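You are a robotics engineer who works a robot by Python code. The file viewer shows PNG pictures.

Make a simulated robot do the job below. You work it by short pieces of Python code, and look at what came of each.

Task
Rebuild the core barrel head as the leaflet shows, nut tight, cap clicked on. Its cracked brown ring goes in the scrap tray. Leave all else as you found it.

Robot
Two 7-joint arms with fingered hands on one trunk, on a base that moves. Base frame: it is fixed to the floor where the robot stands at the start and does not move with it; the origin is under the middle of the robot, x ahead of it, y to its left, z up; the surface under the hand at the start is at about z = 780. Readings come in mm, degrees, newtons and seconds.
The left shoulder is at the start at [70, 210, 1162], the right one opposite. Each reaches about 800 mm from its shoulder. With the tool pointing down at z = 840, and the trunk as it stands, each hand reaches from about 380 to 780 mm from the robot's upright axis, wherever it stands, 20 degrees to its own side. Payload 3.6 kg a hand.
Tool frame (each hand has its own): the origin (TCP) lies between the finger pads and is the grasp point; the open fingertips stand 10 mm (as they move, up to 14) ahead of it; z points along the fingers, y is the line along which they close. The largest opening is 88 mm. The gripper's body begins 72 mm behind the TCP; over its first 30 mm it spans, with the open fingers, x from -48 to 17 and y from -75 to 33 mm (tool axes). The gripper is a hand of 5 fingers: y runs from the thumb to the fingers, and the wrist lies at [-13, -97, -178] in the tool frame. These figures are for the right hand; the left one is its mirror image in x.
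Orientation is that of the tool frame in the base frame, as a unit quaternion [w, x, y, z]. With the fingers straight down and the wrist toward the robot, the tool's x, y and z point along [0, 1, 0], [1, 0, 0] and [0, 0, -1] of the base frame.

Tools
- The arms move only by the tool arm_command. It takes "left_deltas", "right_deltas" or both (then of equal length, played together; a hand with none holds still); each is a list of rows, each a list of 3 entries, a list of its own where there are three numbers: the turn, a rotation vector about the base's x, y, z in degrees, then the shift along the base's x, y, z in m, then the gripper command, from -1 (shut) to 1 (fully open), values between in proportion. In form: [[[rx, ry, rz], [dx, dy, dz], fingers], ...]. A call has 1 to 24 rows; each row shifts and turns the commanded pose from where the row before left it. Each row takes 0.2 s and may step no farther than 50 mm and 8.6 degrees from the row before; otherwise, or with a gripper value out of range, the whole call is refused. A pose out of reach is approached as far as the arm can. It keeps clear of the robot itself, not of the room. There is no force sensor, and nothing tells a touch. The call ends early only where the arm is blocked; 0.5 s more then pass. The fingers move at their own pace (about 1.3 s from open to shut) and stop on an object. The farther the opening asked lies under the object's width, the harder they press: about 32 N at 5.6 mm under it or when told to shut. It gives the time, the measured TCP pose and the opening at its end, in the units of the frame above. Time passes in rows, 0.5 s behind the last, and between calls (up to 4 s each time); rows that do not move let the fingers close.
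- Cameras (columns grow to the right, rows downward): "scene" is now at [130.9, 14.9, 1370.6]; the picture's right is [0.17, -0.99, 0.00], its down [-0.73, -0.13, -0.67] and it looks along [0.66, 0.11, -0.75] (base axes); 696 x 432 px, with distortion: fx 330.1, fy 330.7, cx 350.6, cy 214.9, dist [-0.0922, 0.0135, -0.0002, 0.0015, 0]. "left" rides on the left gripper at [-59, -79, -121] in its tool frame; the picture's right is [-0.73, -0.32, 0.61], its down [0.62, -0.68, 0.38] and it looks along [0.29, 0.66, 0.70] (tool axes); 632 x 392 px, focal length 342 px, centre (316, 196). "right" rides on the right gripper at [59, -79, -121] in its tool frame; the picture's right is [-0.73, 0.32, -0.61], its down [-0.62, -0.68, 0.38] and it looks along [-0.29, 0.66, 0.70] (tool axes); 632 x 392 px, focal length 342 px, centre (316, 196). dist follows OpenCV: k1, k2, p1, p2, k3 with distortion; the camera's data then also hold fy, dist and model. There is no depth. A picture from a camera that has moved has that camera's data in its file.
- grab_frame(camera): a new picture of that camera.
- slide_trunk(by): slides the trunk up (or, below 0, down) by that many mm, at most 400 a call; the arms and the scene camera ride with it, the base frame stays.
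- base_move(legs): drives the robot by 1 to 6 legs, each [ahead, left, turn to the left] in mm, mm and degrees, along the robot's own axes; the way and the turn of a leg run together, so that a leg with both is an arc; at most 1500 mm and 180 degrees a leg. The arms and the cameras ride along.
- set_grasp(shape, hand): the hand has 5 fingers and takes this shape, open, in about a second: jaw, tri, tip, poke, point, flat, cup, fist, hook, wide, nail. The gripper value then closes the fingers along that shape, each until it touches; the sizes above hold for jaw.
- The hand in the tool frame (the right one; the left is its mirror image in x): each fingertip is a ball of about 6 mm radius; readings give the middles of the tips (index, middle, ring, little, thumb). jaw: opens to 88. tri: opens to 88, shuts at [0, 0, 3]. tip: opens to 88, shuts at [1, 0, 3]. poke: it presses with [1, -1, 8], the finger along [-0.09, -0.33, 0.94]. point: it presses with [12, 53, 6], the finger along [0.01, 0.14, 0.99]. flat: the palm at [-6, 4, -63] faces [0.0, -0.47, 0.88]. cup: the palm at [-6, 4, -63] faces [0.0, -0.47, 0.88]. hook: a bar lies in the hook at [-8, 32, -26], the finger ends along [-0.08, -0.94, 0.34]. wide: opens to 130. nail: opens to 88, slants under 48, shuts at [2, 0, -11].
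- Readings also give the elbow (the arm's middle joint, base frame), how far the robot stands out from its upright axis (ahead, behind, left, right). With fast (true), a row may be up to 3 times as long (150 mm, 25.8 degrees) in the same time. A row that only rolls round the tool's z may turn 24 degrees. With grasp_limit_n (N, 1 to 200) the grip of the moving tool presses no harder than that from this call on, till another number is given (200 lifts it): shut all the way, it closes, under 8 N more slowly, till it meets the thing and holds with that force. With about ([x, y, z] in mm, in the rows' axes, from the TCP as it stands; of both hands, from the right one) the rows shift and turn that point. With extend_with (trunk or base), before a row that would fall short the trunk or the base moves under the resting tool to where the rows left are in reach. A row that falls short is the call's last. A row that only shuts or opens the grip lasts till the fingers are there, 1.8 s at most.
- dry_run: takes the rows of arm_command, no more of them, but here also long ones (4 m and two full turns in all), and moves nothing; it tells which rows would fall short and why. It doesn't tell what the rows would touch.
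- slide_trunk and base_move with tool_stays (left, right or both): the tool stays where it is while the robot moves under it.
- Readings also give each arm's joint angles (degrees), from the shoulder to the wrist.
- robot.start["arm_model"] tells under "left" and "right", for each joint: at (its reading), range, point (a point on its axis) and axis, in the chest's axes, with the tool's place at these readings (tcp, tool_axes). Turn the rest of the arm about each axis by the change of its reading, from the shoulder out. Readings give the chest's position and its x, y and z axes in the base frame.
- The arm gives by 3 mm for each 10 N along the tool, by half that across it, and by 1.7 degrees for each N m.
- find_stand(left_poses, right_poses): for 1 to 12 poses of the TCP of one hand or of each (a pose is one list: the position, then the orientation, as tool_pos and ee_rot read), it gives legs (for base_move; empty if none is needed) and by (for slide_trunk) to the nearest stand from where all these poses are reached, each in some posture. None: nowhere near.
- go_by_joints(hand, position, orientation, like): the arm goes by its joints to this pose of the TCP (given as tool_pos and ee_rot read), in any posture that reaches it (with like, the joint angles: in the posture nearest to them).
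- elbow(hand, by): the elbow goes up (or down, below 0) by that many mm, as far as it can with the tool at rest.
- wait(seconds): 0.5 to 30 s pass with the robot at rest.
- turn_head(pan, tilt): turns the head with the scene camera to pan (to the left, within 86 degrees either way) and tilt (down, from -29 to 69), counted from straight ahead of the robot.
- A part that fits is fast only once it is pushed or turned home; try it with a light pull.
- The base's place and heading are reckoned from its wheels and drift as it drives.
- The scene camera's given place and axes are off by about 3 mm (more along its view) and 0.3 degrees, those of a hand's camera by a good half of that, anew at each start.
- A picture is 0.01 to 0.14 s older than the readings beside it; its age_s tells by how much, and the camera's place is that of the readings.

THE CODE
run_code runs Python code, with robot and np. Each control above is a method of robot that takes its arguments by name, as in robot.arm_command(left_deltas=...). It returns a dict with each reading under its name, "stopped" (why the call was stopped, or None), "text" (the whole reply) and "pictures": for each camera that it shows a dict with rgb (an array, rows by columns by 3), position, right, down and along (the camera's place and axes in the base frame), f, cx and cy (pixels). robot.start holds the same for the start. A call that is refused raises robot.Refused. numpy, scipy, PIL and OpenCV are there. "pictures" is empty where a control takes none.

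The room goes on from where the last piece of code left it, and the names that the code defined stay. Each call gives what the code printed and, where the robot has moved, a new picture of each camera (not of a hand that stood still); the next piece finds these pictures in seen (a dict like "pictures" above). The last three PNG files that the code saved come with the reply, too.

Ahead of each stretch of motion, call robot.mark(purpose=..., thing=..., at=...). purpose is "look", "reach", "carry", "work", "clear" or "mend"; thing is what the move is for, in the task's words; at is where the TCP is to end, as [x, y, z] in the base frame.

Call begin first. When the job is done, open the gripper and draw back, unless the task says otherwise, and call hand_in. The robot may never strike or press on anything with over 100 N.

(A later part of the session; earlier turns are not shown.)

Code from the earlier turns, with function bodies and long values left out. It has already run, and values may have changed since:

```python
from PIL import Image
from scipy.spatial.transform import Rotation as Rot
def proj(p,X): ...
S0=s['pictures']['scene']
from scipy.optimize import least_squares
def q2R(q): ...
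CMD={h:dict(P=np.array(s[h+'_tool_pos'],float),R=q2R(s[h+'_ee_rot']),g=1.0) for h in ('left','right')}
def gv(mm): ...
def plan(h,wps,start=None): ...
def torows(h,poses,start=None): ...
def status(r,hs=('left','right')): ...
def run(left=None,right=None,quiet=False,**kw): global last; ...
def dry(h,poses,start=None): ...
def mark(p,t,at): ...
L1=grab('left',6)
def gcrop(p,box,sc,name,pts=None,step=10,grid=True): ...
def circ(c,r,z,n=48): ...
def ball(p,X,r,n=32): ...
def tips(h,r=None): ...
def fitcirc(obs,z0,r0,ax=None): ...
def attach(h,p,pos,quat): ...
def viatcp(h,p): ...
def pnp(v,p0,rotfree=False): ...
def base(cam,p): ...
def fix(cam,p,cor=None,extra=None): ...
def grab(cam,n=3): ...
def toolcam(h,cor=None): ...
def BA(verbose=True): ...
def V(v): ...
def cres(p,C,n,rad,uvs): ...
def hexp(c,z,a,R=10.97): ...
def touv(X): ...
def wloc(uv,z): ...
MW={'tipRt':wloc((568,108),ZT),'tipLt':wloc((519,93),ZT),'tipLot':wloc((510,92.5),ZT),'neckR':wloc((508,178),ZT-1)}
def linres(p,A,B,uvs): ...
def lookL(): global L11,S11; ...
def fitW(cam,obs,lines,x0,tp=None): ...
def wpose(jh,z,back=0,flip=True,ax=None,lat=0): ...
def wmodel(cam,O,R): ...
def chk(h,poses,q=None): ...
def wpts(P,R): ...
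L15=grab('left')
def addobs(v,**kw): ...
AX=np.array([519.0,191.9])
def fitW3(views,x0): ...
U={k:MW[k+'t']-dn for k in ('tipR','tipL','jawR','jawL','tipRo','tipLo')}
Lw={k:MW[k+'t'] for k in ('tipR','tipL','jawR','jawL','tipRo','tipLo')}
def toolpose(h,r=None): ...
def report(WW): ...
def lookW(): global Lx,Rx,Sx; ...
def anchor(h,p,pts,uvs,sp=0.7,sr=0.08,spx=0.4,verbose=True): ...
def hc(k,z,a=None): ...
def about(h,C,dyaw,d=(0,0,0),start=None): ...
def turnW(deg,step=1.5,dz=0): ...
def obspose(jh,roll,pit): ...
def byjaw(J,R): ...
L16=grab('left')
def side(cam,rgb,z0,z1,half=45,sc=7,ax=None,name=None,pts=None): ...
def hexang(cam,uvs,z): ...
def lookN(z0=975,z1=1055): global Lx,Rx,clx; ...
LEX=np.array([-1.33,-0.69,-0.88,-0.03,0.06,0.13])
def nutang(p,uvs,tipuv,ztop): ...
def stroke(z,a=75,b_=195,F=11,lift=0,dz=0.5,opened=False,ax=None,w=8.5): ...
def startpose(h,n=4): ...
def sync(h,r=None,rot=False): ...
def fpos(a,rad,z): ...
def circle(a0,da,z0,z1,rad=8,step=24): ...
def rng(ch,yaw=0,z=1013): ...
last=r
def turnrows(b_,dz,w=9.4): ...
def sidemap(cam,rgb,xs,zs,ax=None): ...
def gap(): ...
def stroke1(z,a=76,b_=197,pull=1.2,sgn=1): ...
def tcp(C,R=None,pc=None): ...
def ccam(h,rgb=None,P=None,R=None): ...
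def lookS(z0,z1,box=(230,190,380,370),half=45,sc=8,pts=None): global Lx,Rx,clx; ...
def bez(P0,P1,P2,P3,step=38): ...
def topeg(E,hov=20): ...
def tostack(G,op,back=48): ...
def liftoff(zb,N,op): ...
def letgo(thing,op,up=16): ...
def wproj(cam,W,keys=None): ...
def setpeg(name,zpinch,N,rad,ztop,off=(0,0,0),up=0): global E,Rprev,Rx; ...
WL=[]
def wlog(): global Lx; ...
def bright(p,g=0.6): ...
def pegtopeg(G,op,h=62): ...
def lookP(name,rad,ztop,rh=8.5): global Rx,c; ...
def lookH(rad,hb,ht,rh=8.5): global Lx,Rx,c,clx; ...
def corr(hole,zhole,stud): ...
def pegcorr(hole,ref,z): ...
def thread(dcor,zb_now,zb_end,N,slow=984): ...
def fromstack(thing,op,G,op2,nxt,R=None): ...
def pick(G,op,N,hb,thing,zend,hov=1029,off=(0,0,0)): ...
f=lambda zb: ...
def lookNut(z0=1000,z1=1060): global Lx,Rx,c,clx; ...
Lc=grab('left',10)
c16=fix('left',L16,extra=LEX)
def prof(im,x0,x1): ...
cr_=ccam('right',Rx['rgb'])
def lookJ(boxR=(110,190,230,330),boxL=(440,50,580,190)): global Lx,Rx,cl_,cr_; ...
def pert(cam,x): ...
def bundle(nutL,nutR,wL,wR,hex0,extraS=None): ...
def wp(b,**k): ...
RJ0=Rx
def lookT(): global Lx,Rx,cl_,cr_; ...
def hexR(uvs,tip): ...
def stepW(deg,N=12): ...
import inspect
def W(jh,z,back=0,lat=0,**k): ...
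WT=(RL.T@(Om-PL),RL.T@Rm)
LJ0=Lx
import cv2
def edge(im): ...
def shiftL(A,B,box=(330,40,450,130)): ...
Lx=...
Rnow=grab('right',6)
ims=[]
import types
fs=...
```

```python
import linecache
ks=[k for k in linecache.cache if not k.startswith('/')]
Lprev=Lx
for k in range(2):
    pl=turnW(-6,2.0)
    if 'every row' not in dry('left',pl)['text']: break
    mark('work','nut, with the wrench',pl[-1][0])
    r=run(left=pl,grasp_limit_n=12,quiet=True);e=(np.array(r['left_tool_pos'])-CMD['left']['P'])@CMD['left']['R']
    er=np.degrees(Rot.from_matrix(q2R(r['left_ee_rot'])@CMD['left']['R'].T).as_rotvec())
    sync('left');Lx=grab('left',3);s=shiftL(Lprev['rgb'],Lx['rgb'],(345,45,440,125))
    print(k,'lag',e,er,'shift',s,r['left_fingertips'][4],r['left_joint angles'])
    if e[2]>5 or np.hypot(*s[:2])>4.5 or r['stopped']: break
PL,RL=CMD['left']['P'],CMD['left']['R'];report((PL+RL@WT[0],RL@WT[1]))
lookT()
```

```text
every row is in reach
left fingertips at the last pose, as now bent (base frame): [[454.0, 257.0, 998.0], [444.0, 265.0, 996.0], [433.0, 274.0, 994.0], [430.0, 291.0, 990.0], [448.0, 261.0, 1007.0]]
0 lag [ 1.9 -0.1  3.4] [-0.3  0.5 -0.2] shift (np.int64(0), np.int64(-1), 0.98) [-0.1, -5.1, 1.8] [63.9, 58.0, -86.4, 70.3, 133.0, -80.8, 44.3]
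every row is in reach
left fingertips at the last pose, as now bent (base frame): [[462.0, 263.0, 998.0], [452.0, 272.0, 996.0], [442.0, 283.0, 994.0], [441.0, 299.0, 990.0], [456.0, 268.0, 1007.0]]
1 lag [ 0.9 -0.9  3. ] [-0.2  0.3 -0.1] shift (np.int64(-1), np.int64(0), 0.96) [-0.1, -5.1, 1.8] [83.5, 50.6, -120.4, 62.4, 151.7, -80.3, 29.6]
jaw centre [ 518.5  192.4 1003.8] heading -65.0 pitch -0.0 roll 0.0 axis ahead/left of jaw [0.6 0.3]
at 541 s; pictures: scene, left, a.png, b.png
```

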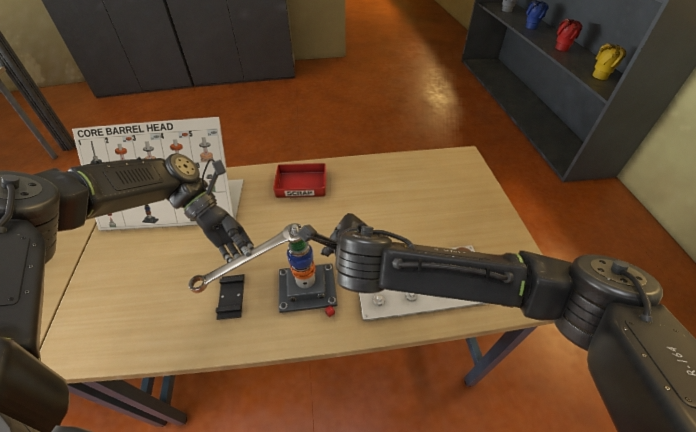

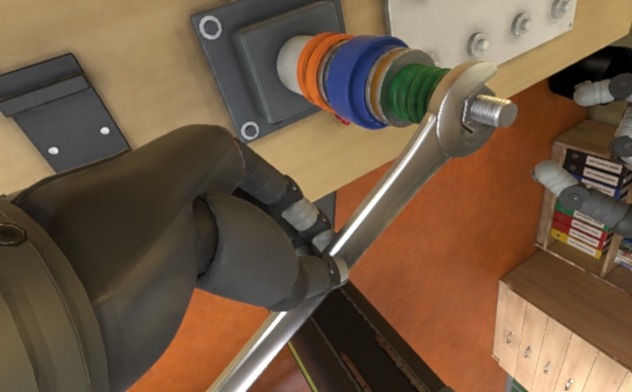

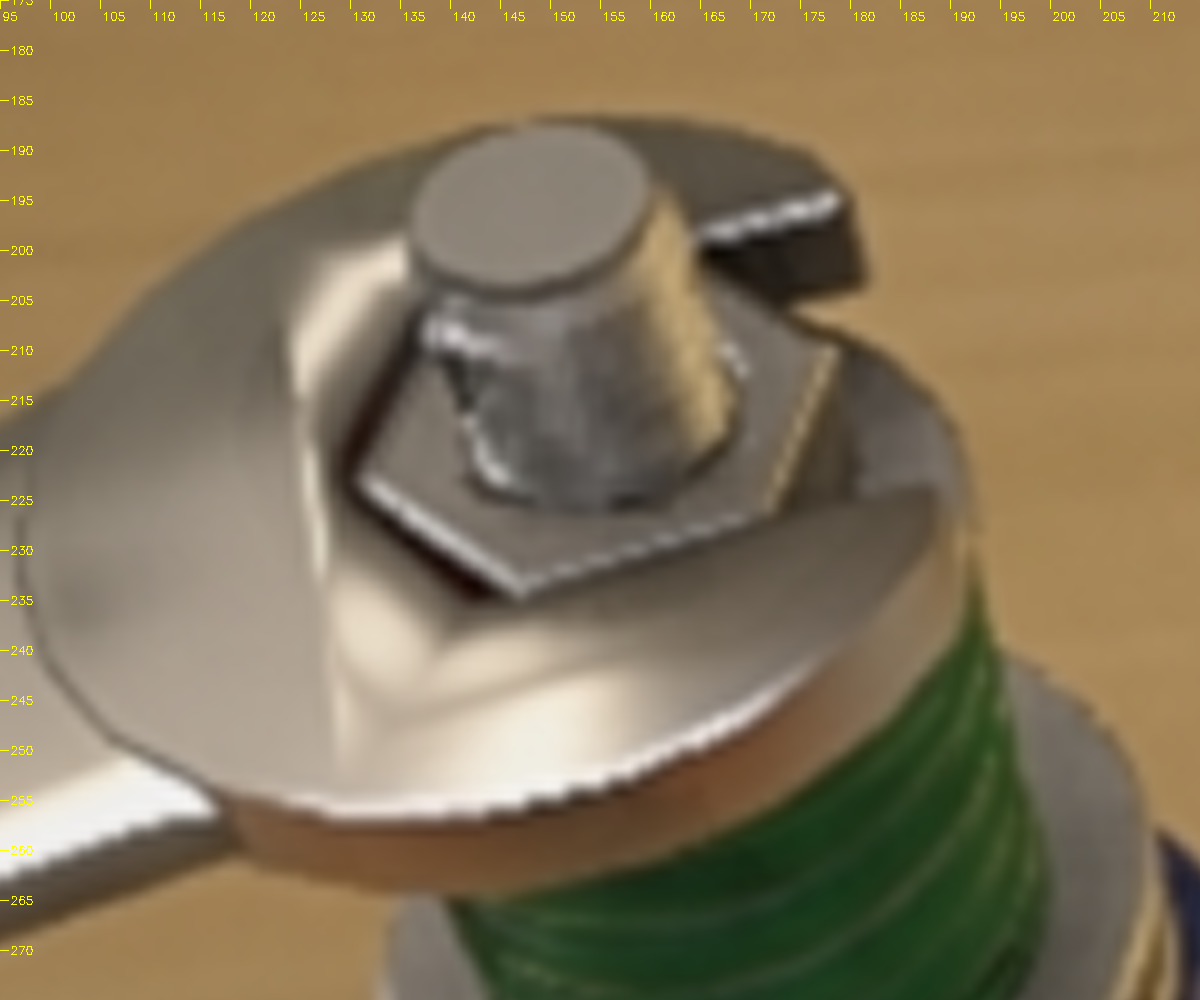

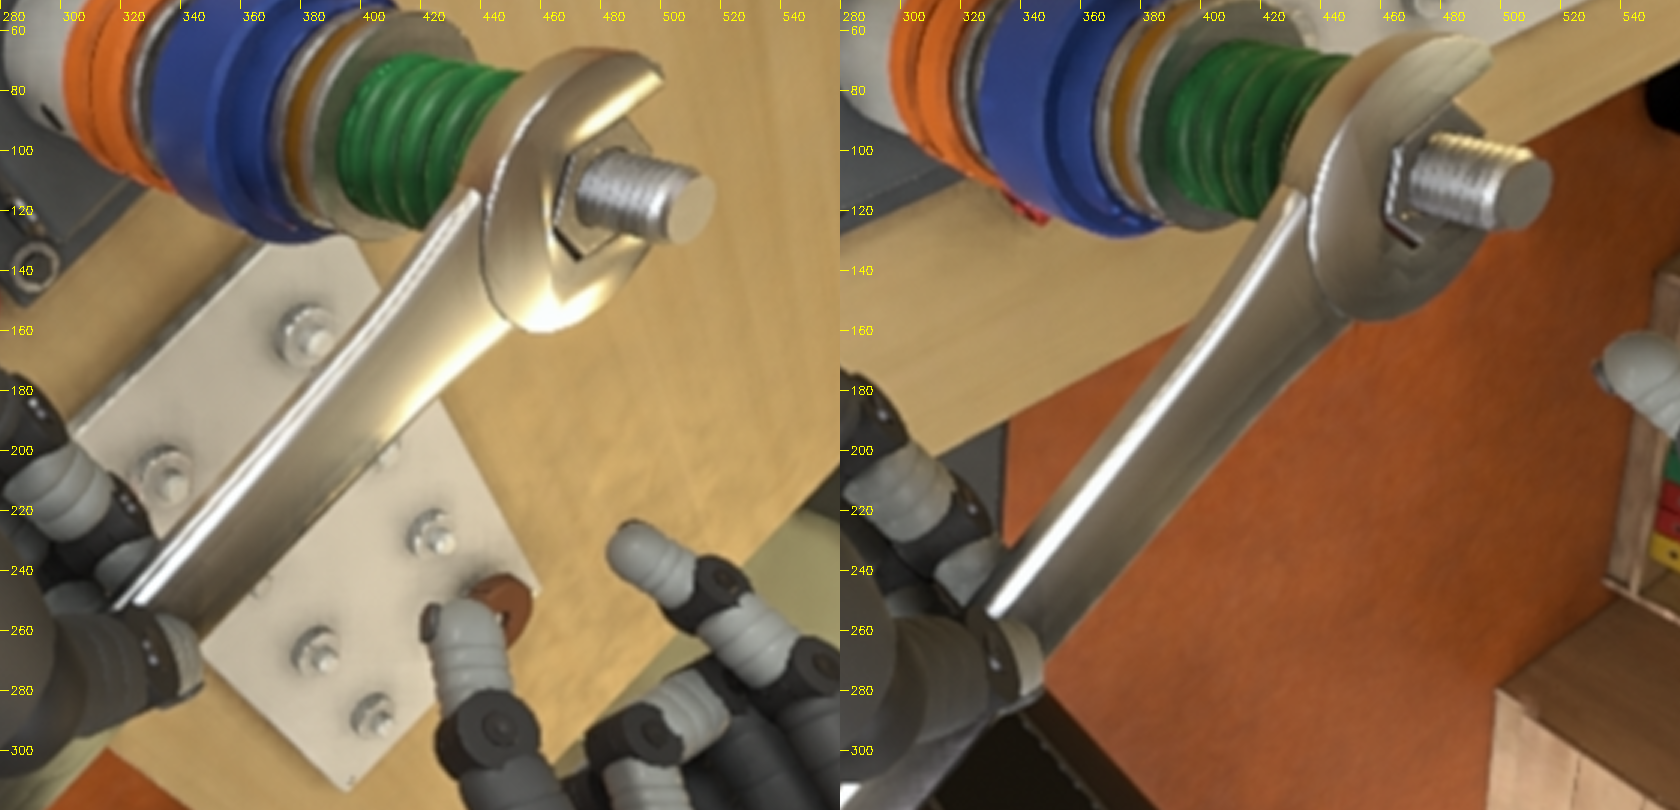

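```python
hexR([(138,205.5),(131,223),(147,233.3),(171.7,225.7),(178,209.8)],(148,196))
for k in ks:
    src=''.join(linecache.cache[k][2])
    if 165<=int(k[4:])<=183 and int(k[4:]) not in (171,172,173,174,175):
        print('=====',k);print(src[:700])
Image.fromarray(np.hstack([gcrop(globals()[k],(400,220,500,320),6,None,step=20) for k in ('L16','Lc','c16')])).save('a.png')
```

```text
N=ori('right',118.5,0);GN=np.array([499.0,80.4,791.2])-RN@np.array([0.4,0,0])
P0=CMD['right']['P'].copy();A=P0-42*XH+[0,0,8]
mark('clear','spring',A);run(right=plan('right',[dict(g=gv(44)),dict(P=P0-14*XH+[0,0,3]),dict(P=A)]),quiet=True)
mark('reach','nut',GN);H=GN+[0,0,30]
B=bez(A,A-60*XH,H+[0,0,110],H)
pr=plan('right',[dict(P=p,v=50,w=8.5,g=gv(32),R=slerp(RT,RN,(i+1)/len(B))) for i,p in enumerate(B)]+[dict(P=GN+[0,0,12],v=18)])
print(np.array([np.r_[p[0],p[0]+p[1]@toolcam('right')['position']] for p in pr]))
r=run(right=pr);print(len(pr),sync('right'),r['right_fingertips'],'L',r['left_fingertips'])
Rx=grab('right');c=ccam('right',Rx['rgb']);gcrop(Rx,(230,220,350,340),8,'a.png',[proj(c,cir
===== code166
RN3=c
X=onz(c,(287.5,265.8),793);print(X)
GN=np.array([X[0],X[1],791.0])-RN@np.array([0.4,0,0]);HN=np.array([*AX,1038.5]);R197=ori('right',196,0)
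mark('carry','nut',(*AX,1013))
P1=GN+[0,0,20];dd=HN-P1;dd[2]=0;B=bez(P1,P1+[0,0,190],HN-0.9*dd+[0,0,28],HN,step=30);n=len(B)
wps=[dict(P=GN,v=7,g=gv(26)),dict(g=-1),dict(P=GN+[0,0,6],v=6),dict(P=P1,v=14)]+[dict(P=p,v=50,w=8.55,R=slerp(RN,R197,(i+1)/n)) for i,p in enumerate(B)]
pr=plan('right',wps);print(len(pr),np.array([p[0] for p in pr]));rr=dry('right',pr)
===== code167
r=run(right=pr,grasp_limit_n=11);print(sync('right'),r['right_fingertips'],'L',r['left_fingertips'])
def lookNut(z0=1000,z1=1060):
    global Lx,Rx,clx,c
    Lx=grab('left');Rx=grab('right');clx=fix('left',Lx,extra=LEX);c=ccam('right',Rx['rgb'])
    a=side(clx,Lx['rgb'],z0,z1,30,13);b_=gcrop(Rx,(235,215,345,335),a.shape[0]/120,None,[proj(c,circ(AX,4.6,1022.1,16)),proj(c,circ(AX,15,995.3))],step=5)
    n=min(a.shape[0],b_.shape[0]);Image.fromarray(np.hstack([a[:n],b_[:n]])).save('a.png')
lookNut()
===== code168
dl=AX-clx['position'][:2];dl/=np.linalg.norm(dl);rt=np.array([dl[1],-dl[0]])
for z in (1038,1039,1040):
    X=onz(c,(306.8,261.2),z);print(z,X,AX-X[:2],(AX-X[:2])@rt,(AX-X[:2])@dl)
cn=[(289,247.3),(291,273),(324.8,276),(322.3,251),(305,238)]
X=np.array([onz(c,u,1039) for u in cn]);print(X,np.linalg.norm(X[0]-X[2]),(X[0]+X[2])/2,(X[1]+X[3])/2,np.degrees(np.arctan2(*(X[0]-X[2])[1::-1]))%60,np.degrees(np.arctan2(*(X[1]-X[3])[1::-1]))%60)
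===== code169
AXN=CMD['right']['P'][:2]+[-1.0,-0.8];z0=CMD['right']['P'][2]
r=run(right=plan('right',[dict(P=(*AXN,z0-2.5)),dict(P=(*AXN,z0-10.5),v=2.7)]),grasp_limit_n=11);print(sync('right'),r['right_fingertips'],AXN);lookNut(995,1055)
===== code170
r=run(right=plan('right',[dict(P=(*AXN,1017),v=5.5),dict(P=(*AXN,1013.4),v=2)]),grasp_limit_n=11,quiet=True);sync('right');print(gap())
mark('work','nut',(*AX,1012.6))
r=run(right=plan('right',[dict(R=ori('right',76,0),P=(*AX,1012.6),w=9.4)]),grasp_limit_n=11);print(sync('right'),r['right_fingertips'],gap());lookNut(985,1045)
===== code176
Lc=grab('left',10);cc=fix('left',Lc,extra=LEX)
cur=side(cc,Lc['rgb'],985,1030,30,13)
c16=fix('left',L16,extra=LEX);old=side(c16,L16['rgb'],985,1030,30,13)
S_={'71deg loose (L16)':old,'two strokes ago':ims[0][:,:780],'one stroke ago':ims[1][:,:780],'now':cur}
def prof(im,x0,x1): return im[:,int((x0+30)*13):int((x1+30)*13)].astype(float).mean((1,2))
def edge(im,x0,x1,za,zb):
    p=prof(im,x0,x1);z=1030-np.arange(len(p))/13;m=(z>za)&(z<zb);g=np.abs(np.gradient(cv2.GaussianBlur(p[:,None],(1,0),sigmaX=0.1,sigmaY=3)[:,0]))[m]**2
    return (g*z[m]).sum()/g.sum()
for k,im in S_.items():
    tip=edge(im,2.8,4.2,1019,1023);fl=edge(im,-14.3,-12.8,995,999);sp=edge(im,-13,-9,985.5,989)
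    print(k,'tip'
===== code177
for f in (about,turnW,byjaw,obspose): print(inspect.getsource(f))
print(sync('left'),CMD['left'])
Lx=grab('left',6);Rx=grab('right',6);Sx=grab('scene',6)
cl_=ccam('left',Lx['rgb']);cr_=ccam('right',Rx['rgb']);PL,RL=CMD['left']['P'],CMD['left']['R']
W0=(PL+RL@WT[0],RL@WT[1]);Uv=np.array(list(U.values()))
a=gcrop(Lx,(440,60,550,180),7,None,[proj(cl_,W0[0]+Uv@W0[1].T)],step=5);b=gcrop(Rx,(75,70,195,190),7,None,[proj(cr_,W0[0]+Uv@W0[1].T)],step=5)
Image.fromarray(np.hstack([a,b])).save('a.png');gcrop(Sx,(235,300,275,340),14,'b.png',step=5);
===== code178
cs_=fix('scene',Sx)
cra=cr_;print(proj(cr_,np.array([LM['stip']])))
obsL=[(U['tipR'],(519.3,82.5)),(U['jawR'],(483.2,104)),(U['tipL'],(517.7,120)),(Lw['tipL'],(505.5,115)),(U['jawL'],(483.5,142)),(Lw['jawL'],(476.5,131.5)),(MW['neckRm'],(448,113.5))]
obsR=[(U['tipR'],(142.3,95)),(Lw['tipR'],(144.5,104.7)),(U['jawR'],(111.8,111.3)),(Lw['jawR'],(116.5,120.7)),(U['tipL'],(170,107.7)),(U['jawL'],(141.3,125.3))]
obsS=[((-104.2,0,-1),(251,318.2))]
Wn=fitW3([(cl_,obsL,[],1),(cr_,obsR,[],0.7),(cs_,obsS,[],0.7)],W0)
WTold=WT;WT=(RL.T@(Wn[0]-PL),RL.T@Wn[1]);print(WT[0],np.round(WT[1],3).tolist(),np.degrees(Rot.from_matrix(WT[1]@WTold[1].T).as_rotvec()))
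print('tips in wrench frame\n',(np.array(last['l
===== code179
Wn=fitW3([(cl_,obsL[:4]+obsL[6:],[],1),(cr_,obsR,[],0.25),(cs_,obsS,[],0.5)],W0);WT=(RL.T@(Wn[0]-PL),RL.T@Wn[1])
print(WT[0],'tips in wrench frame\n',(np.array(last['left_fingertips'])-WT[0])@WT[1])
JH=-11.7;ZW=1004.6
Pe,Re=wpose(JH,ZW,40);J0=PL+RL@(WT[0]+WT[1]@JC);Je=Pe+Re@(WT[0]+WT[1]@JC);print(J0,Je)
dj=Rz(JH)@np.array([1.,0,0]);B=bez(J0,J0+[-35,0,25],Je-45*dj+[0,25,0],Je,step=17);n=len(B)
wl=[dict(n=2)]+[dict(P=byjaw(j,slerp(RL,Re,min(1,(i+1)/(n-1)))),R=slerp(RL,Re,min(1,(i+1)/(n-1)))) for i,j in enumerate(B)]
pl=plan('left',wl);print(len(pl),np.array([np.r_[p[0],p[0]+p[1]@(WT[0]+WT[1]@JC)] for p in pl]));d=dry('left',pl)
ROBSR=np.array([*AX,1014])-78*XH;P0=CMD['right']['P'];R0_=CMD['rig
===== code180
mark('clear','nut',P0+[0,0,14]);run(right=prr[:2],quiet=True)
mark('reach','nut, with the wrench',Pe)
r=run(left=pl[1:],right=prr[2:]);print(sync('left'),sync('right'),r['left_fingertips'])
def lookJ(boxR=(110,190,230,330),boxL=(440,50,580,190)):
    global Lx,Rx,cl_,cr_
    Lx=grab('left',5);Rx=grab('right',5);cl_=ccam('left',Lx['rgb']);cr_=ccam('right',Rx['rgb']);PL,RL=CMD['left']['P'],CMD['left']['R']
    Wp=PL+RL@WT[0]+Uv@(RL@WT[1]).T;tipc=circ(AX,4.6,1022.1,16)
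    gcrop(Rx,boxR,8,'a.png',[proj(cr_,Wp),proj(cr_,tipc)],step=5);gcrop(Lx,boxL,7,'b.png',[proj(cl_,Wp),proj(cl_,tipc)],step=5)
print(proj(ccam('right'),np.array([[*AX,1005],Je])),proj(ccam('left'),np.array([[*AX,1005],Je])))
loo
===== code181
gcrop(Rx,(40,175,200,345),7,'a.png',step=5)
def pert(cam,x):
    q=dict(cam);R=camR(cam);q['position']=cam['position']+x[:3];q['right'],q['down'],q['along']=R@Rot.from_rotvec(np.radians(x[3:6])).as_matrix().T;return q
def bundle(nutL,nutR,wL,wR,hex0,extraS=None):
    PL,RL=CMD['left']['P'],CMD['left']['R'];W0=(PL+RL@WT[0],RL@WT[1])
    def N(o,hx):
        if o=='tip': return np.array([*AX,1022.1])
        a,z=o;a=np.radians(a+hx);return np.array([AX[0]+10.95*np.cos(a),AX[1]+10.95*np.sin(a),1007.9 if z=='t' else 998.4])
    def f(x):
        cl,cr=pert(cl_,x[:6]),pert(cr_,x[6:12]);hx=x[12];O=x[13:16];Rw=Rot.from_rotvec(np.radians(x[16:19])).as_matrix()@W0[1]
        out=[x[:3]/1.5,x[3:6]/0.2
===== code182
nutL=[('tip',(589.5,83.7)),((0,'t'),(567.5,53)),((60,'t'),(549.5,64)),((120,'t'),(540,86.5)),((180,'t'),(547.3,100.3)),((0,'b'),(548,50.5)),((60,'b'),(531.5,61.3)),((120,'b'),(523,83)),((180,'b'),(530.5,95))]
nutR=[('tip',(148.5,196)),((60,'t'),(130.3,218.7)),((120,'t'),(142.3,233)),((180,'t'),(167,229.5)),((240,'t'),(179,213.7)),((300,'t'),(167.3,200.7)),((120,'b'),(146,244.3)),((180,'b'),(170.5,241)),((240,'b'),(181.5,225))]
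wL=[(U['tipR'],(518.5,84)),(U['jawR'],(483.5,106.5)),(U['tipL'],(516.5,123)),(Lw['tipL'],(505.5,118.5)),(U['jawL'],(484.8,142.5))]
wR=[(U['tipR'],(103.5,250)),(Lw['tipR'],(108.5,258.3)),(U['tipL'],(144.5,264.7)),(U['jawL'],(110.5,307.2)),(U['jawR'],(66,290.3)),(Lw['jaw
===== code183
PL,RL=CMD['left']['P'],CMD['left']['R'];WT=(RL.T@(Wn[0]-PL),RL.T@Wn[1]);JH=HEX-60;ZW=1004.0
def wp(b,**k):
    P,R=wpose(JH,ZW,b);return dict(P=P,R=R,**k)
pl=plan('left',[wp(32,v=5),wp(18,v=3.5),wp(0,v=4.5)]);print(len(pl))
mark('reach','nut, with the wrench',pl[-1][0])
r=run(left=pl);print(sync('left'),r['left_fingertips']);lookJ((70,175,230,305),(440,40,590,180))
at 541 s; pictures: a.png
```

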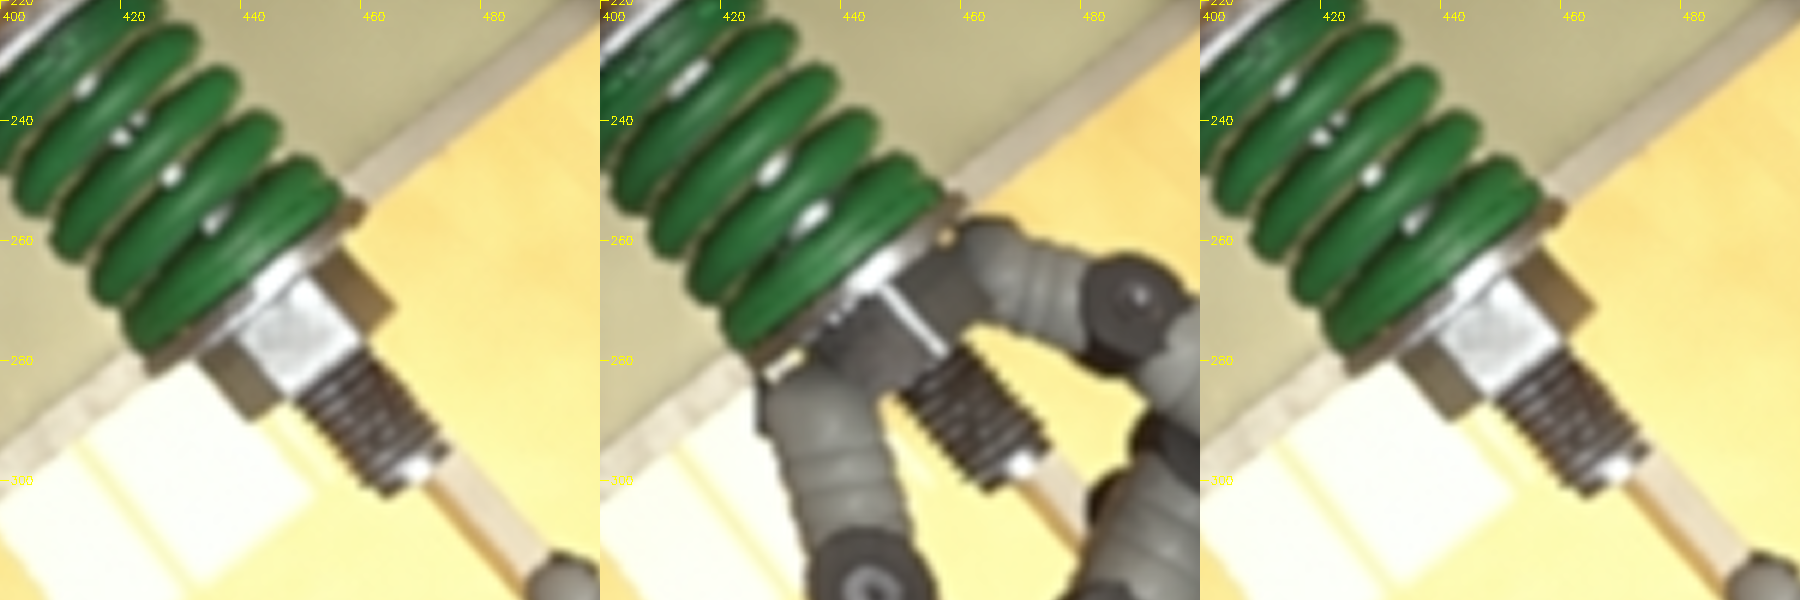

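```python
from scipy import ndimage as ndi
def reg(A,B,c,rad,mask=None):
    A=A.astype(float);B=B.astype(float);yy,xx=np.mgrid[-rad:rad+.1:.5,-rad:rad+.1:.5];m=xx**2+yy**2<=rad**2
    if mask is not None: m&=mask(xx+c[0],yy+c[1])
    X,Y=xx[m]+c[0],yy[m]+c[1]
    sa=np.concatenate([ndi.map_coordinates(A[...,k],[Y,X],order=3) for k in range(3)])
    def f(x):
        sb=np.concatenate([ndi.map_coordinates(B[...,k],[Y+x[1],X+x[0]],order=3) for k in range(3)]);return sb*x[2]+x[3]-sa
    r=least_squares(f,[0,-.5,1,0],loss='soft_l1',f_scale=8);return r.x[:2].round(2),np.sqrt(np.mean(r.fun**2)).round(1)
ax_=proj(c16,np.array([[*AX,1010.],[*AX,1011.]]));dz=ax_[1]-ax_[0];print(dz,np.linalg.norm(dz))
np.set_printoptions(precision=2,suppress=True)
for nm,c_,rad in (('tip L',(464,300),5),('tip R',(473,294),4),('tip',(468,296),8),('flange R',(459,254),3.5),('flange L',(424,281),2.5),('spring R',(443,242),7),('spring L',(411,262),7),('spring top R',(450,249),4),('spring top L',(422,273),4),('spring R2',(428,227),7)):
    s,e=reg(L16['rgb'],Lc['rgb'],c_,rad);print(nm,s,e,'dz mm',round(s@dz/(dz@dz),2))
np.set_printoptions(precision=1,suppress=True)
Image.fromarray(np.hstack([side(c16,L16['rgb'],985,1030,22,18),side(fix('left',Lc,extra=LEX),Lc['rgb'],985,1030,22,18)])).save('a.png')
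```

```text
[1.1 1.2] 1.6151652148722473
tip L [ 0.59 -0.89] 14.1 dz mm -0.17
tip R [ 0.49 -0.69] 11.1 dz mm -0.12
tip [ 0.57 -0.68] 17.1 dz mm -0.08
flange R [ 0.08 -0.94] 11.1 dz mm -0.4
flange L [0.37 0.04] 14.8 dz mm 0.17
spring R [-0.31 -0.49] 6.9 dz mm -0.35
spring L [-0.49 -0.47] 6.9 dz mm -0.42
spring top R [-0.49 -0.45] 3.3 dz mm -0.41
spring top L [-0.3  -0.34] 5.3 dz mm -0.28
spring R2 [-0.36 -0.44] 6.2 dz mm -0.35
at 541 s; pictures: a.png
```

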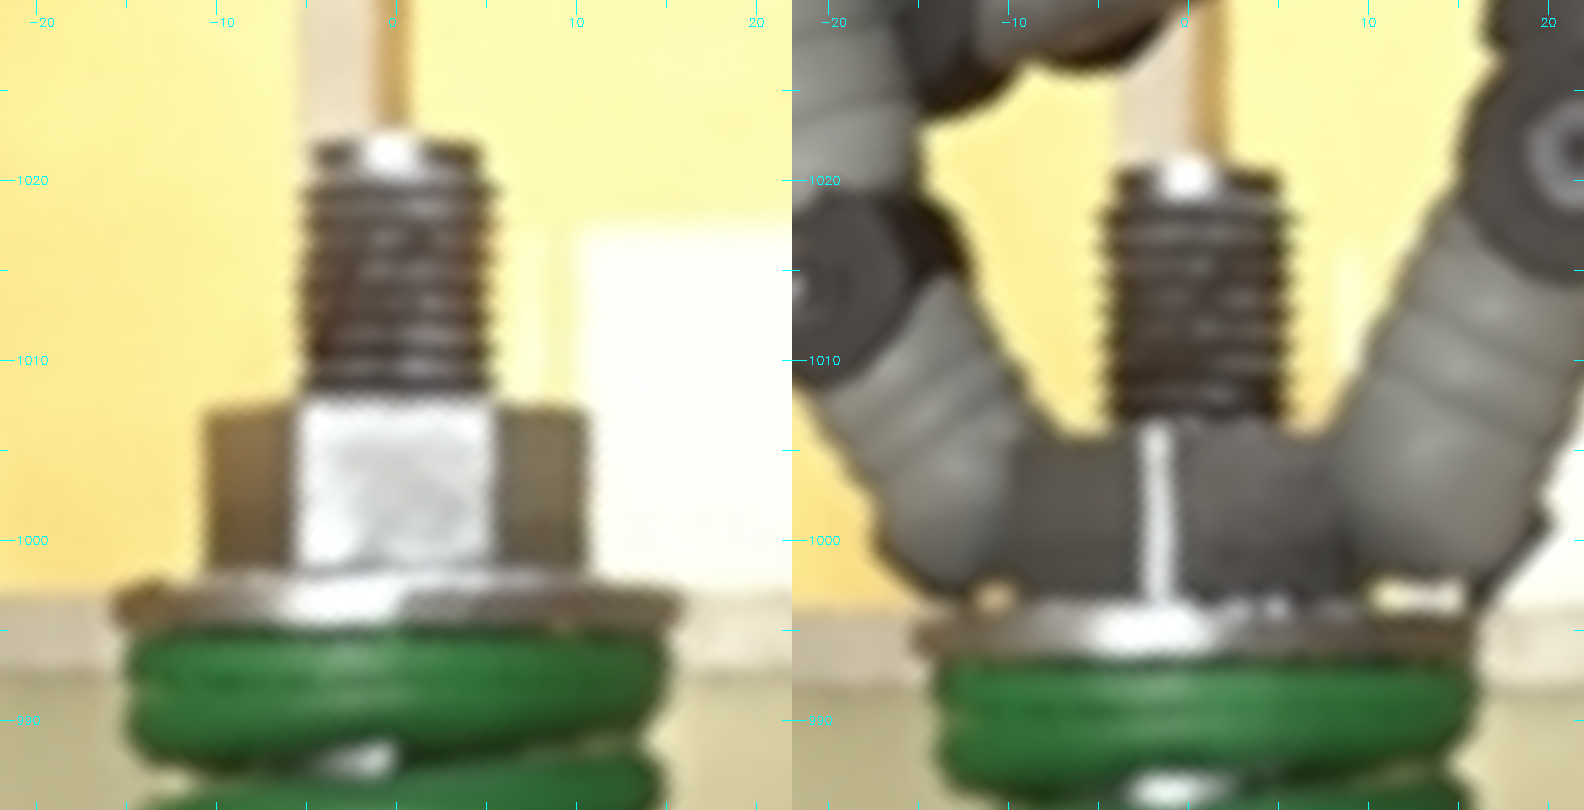

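```python
Lnow7=grab('left',8);Rnow2=grab('right',8)
Image.fromarray(np.hstack([gcrop(p,(170,170,400,392),3.6,None,step=20) for p in (LJ0,Lprev,Lnow7)])).save('a.png')
Sx=grab('scene',8);gcrop(Sx,(170,200,330,310),9,'b.png',step=10)
print(MW, U, Lw)
print((np.array(last['left_fingertips'])-WT[0])@WT[1])
np.set_printoptions(precision=2,suppress=True)
ax_=proj(cr_,np.array([[*AX,998.],[*AX,999.]]));dz=ax_[1]-ax_[0];print(dz)
for A,B in ((RJ0,Rnow2),(Rnow,Rnow2)):
  for nm,c_,rad in (('tip',(143,192),5),('tip',(149,202),5),('spring bot',(165,288),6),('spring R',(197,265),6),('bearing',(209,270),6),('bearing f',(170,302),7),('blue',(224,280),7),('orange',(229,325),7),('base',(199,370),7)):
    s,e=reg(A['rgb'],B['rgb'],c_,rad);print(nm,s,e)
np.set_printoptions(precision=1,suppress=True)
```

```text
{'tipRt': array([115.7,  -3.4,   3.3]), 'tipLt': array([110. ,  16. ,   3.3]), 'tipLot': array([108. ,  19. ,   3.3]), 'neckR': array([ 81.4, -14.7,   2.3]), 'jawLt': array([90.1, 10. ,  3.3]), 'jawRt': array([95.8, -8.8,  3.3]), 'tipRot': array([115.8,  -7.2,   3.3]), 'ringneckR': array([-94. ,  -7.4,  -0.2]), 'neckRm': array([ 81.2, -15. ,  -0.2])} {'tipR': array([115.7,  -3.4,  -3.7]), 'tipL': array([110. ,  16. ,  -3.7]), 'jawR': array([95.8, -8.8, -3.7]), 'jawL': array([90.1, 10. , -3.7]), 'tipRo': array([115.8,  -7.2,  -3.7]), 'tipLo': array([108. ,  19. ,  -3.7])} {'tipR': array([115.7,  -3.4,   3.3]), 'tipL': array([110. ,  16. ,   3.3]), 'jawR': array([95.8, -8.8,  3.3]), 'jawL': array([90.1, 10. ,  3.3]), 'tipRo': array([115.8,  -7.2,   3.3]), 'tipLo': array([108. ,  19. ,   3.3])}
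[[  7.3  -1.9   6.3]
 [ -5.6  -0.    8.2]
 [-20.4  -0.1   9. ]
 [-33.7  -8.5  13.8]
 [  0.1  -0.6  -3.3]]
[-0.41 -1.2 ]
tip [ 4.61 -2.24] 8.3
tip [-1.15  0.73] 11.2
spring bot [-0.19  0.86] 6.8
spring R [-1.13  0.21] 3.7
bearing [-0.16  0.29] 5.8
bearing f [-2.03 -0.44] 11.3
blue [-0.95  0.09] 2.5
orange [-0.49  0.37] 4.3
base [-0.74  0.41] 4.9
tip [ 1.06 -1.15] 4.7
tip [-1.07  0.41] 3.9
spring bot [0.94 0.26] 5.9
spring R [-0.72  0.16] 3.5
bearing [-0.47  0.03] 7.1
bearing f [-0.01  0.31] 10.6
blue [-0.4   1.14] 3.2
orange [-0.45  0.56] 4.3
base [-0.54  0.23] 4.7
at 541 s; pictures: b.png
```

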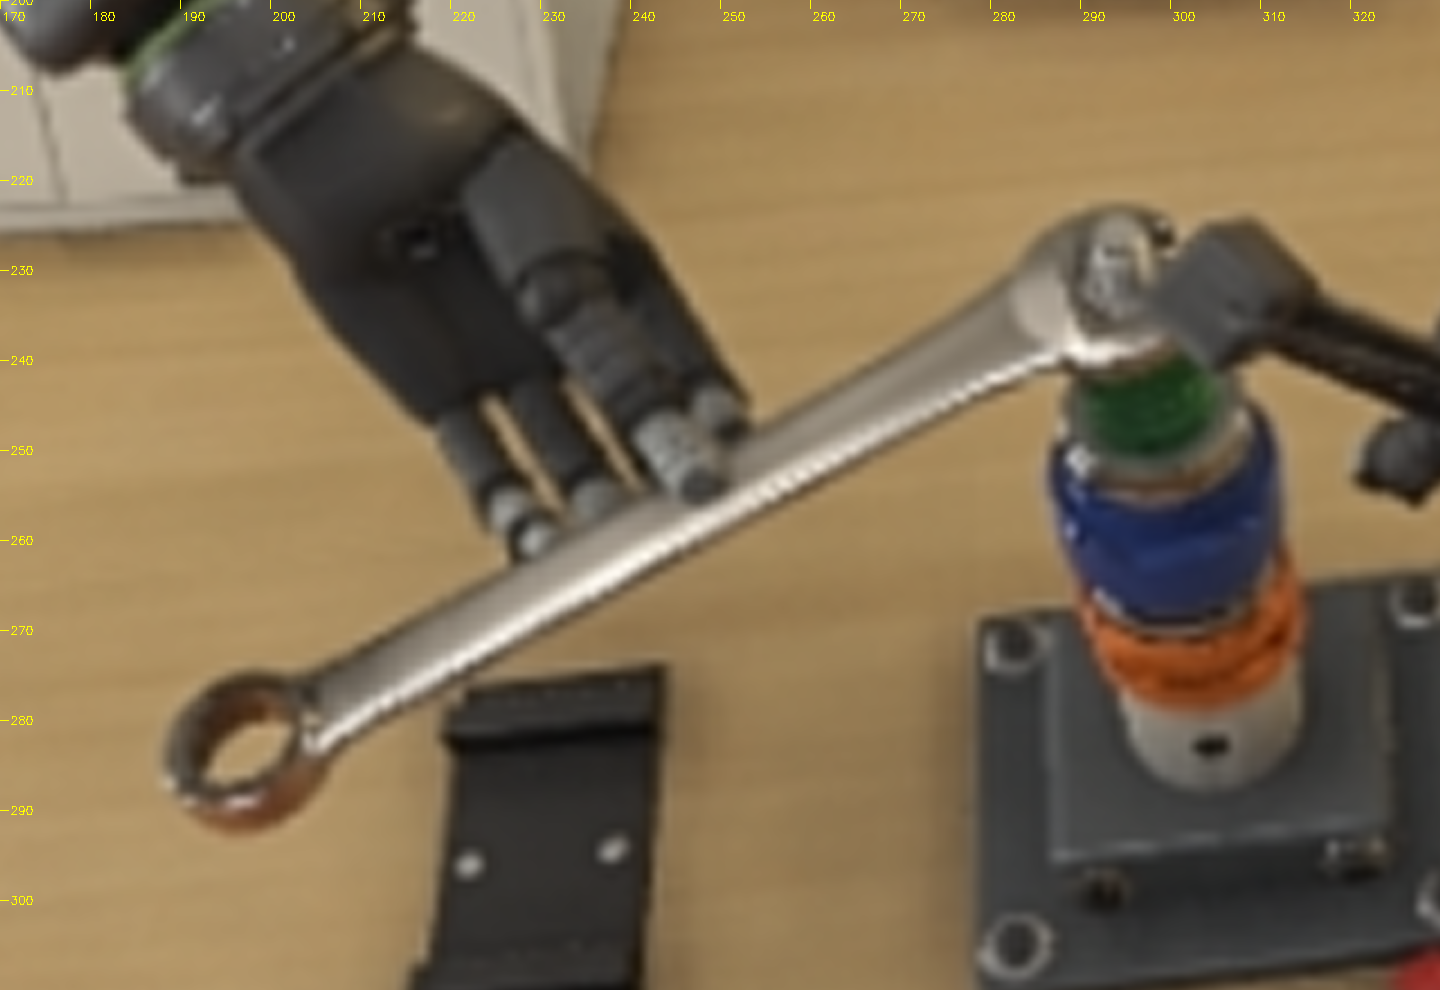

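```python
im=np.hstack([gcrop(p,(170,170,400,392),2.8,None,step=20) for p in (LJ0,Lprev,Lnow7)])
Image.fromarray(im).save('d.png')
Image.fromarray(np.hstack([gcrop(p,(290,200,380,310),7,None,step=10) for p in (LJ0,Lprev,Lnow7)])).save('e.png')
```

```text
at 541 s; pictures: d.png, e.png
```

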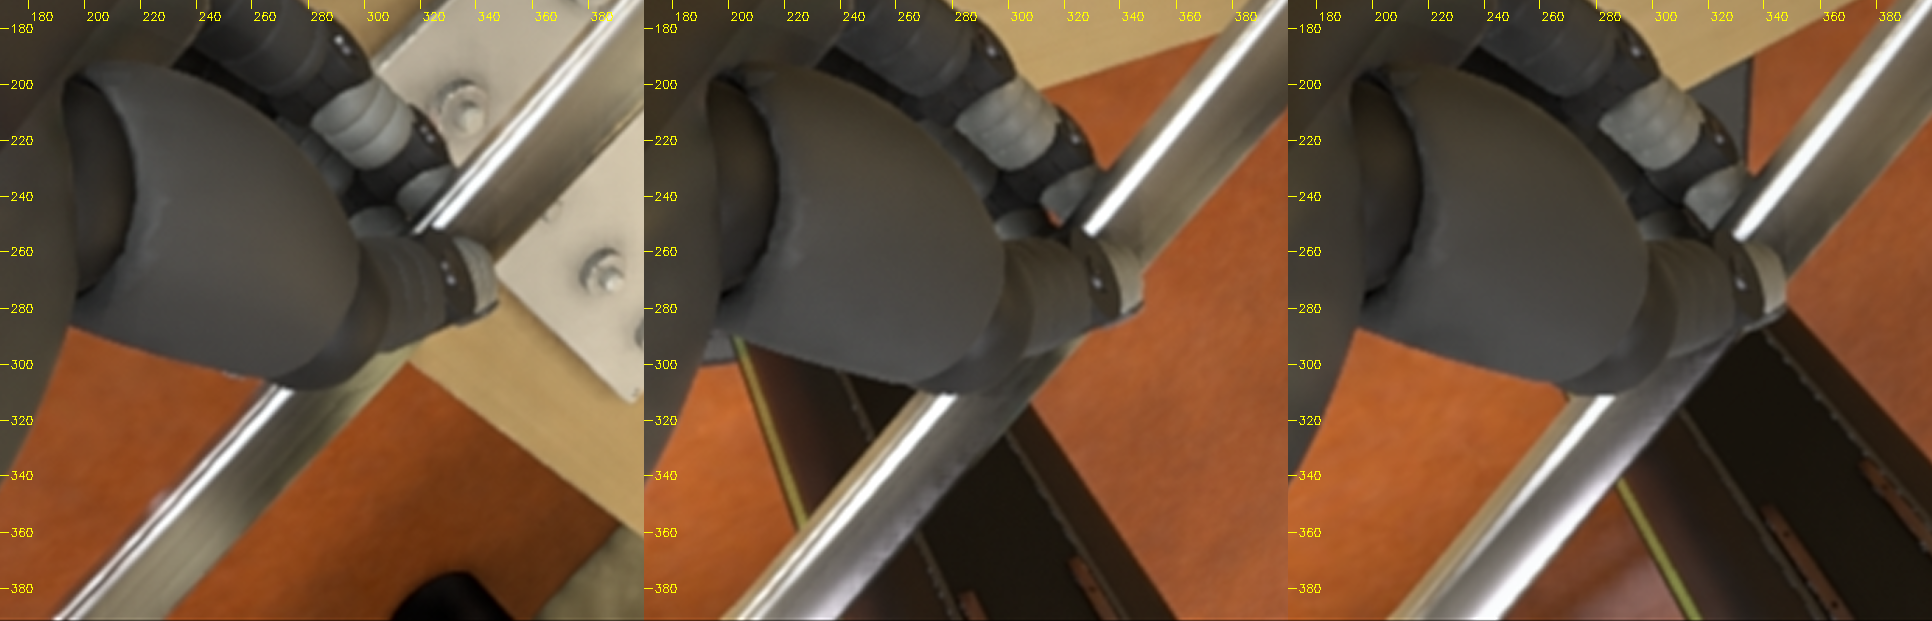

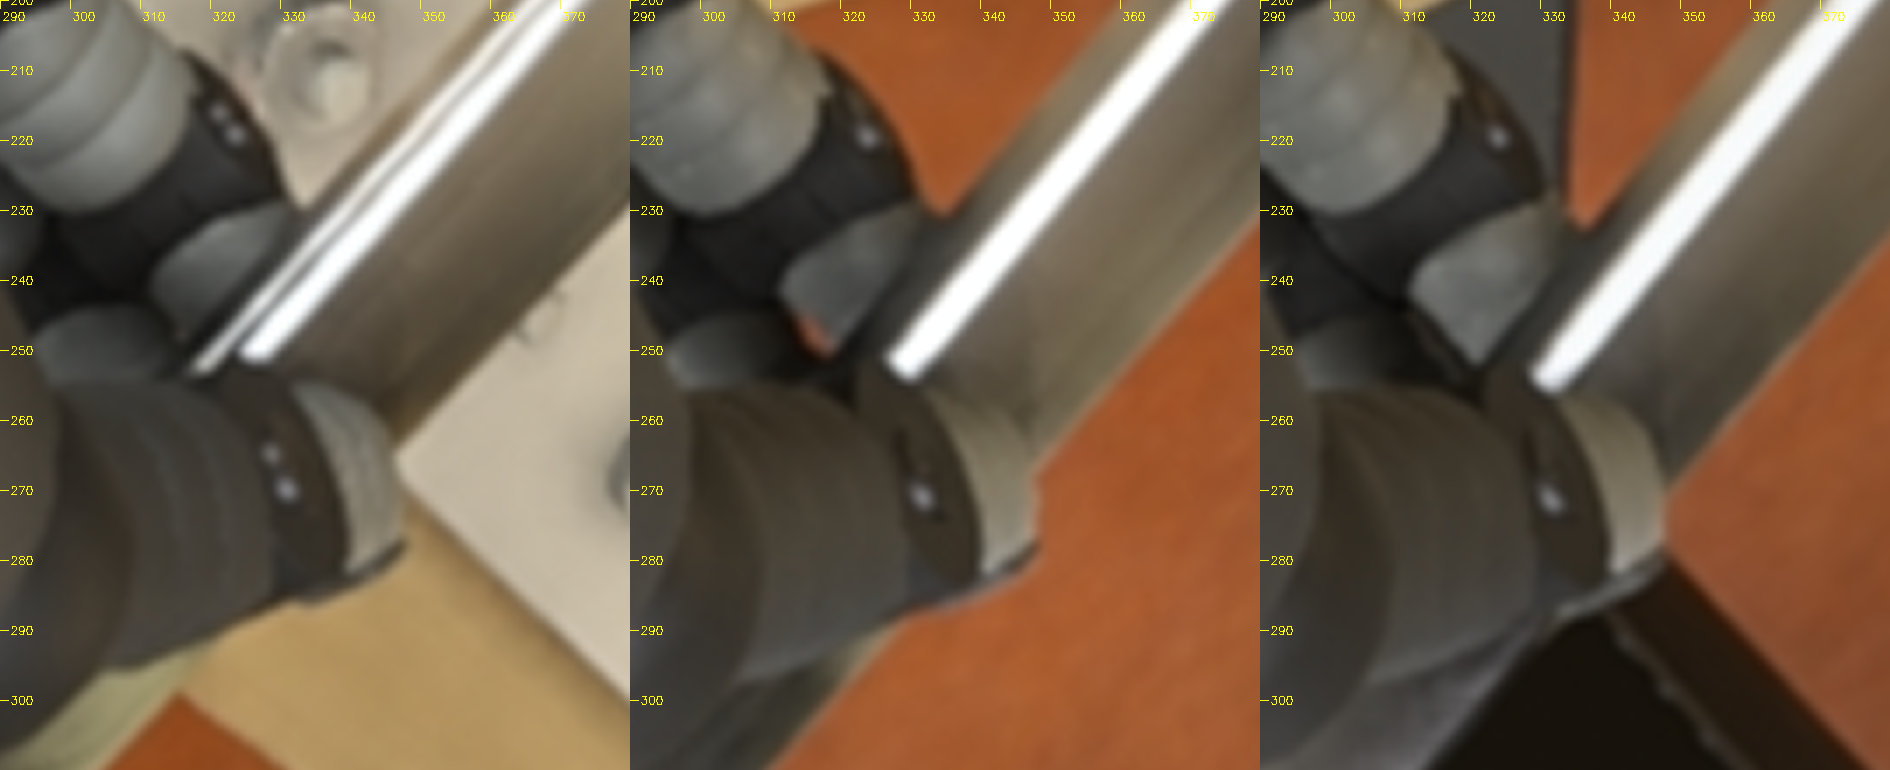

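```python
import re
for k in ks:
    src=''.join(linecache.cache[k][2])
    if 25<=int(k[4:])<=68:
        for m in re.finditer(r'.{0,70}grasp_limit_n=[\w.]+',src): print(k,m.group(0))
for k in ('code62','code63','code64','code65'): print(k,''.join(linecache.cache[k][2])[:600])
Image.fromarray(np.hstack([gcrop(p,(170,40,560,392),1.6,None,step=20) for p in (L15,L16,Lc)])).save('d.png')
Image.fromarray(np.hstack([gcrop(p,(290,200,380,310),7,None,step=10) for p in (L15,L16,Lc)])).save('e.png')
```

```text
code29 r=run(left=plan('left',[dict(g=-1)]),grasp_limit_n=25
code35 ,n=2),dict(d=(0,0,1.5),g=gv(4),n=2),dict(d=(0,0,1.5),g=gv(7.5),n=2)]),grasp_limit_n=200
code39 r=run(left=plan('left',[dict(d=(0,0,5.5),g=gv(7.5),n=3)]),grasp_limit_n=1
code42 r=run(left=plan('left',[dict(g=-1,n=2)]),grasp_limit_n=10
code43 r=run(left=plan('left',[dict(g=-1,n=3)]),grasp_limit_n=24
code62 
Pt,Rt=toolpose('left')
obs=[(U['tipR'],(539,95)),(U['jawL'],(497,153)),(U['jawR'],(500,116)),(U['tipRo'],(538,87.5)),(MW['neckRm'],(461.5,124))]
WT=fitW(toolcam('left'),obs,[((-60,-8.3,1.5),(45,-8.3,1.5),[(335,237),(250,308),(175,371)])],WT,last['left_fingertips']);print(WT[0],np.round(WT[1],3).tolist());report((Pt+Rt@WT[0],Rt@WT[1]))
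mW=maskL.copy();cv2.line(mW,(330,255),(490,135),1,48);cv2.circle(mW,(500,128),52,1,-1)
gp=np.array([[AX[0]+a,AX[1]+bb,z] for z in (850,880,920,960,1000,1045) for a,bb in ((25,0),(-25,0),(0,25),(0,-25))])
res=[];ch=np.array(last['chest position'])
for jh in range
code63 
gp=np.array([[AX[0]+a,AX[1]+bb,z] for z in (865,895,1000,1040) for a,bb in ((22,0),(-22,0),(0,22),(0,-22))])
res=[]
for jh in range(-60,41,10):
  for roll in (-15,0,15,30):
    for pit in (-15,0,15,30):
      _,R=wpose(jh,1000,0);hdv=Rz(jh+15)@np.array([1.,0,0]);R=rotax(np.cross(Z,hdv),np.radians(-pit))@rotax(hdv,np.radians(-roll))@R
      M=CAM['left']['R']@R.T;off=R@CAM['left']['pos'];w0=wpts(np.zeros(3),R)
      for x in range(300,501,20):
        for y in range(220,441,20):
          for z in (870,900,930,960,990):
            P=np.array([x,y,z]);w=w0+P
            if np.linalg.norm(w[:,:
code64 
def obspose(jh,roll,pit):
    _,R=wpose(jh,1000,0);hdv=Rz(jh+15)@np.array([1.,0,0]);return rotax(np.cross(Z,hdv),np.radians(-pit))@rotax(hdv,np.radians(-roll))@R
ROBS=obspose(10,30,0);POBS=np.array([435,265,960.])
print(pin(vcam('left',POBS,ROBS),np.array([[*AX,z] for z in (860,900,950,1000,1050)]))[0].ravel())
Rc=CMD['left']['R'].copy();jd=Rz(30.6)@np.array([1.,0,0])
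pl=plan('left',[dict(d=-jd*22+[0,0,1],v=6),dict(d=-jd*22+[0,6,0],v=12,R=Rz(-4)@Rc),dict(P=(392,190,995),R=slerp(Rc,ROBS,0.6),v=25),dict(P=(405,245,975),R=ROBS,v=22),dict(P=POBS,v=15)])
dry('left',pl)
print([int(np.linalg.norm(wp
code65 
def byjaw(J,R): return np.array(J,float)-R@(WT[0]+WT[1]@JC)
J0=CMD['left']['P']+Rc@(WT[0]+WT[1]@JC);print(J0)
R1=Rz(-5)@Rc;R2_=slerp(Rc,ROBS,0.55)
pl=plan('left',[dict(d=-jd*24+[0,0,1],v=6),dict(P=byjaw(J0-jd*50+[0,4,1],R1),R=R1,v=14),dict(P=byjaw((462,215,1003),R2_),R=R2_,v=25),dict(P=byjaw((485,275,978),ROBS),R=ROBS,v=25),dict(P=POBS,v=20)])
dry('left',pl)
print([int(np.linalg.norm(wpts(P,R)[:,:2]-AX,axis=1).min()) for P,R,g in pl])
at 541 s; pictures: d.png, e.png
```

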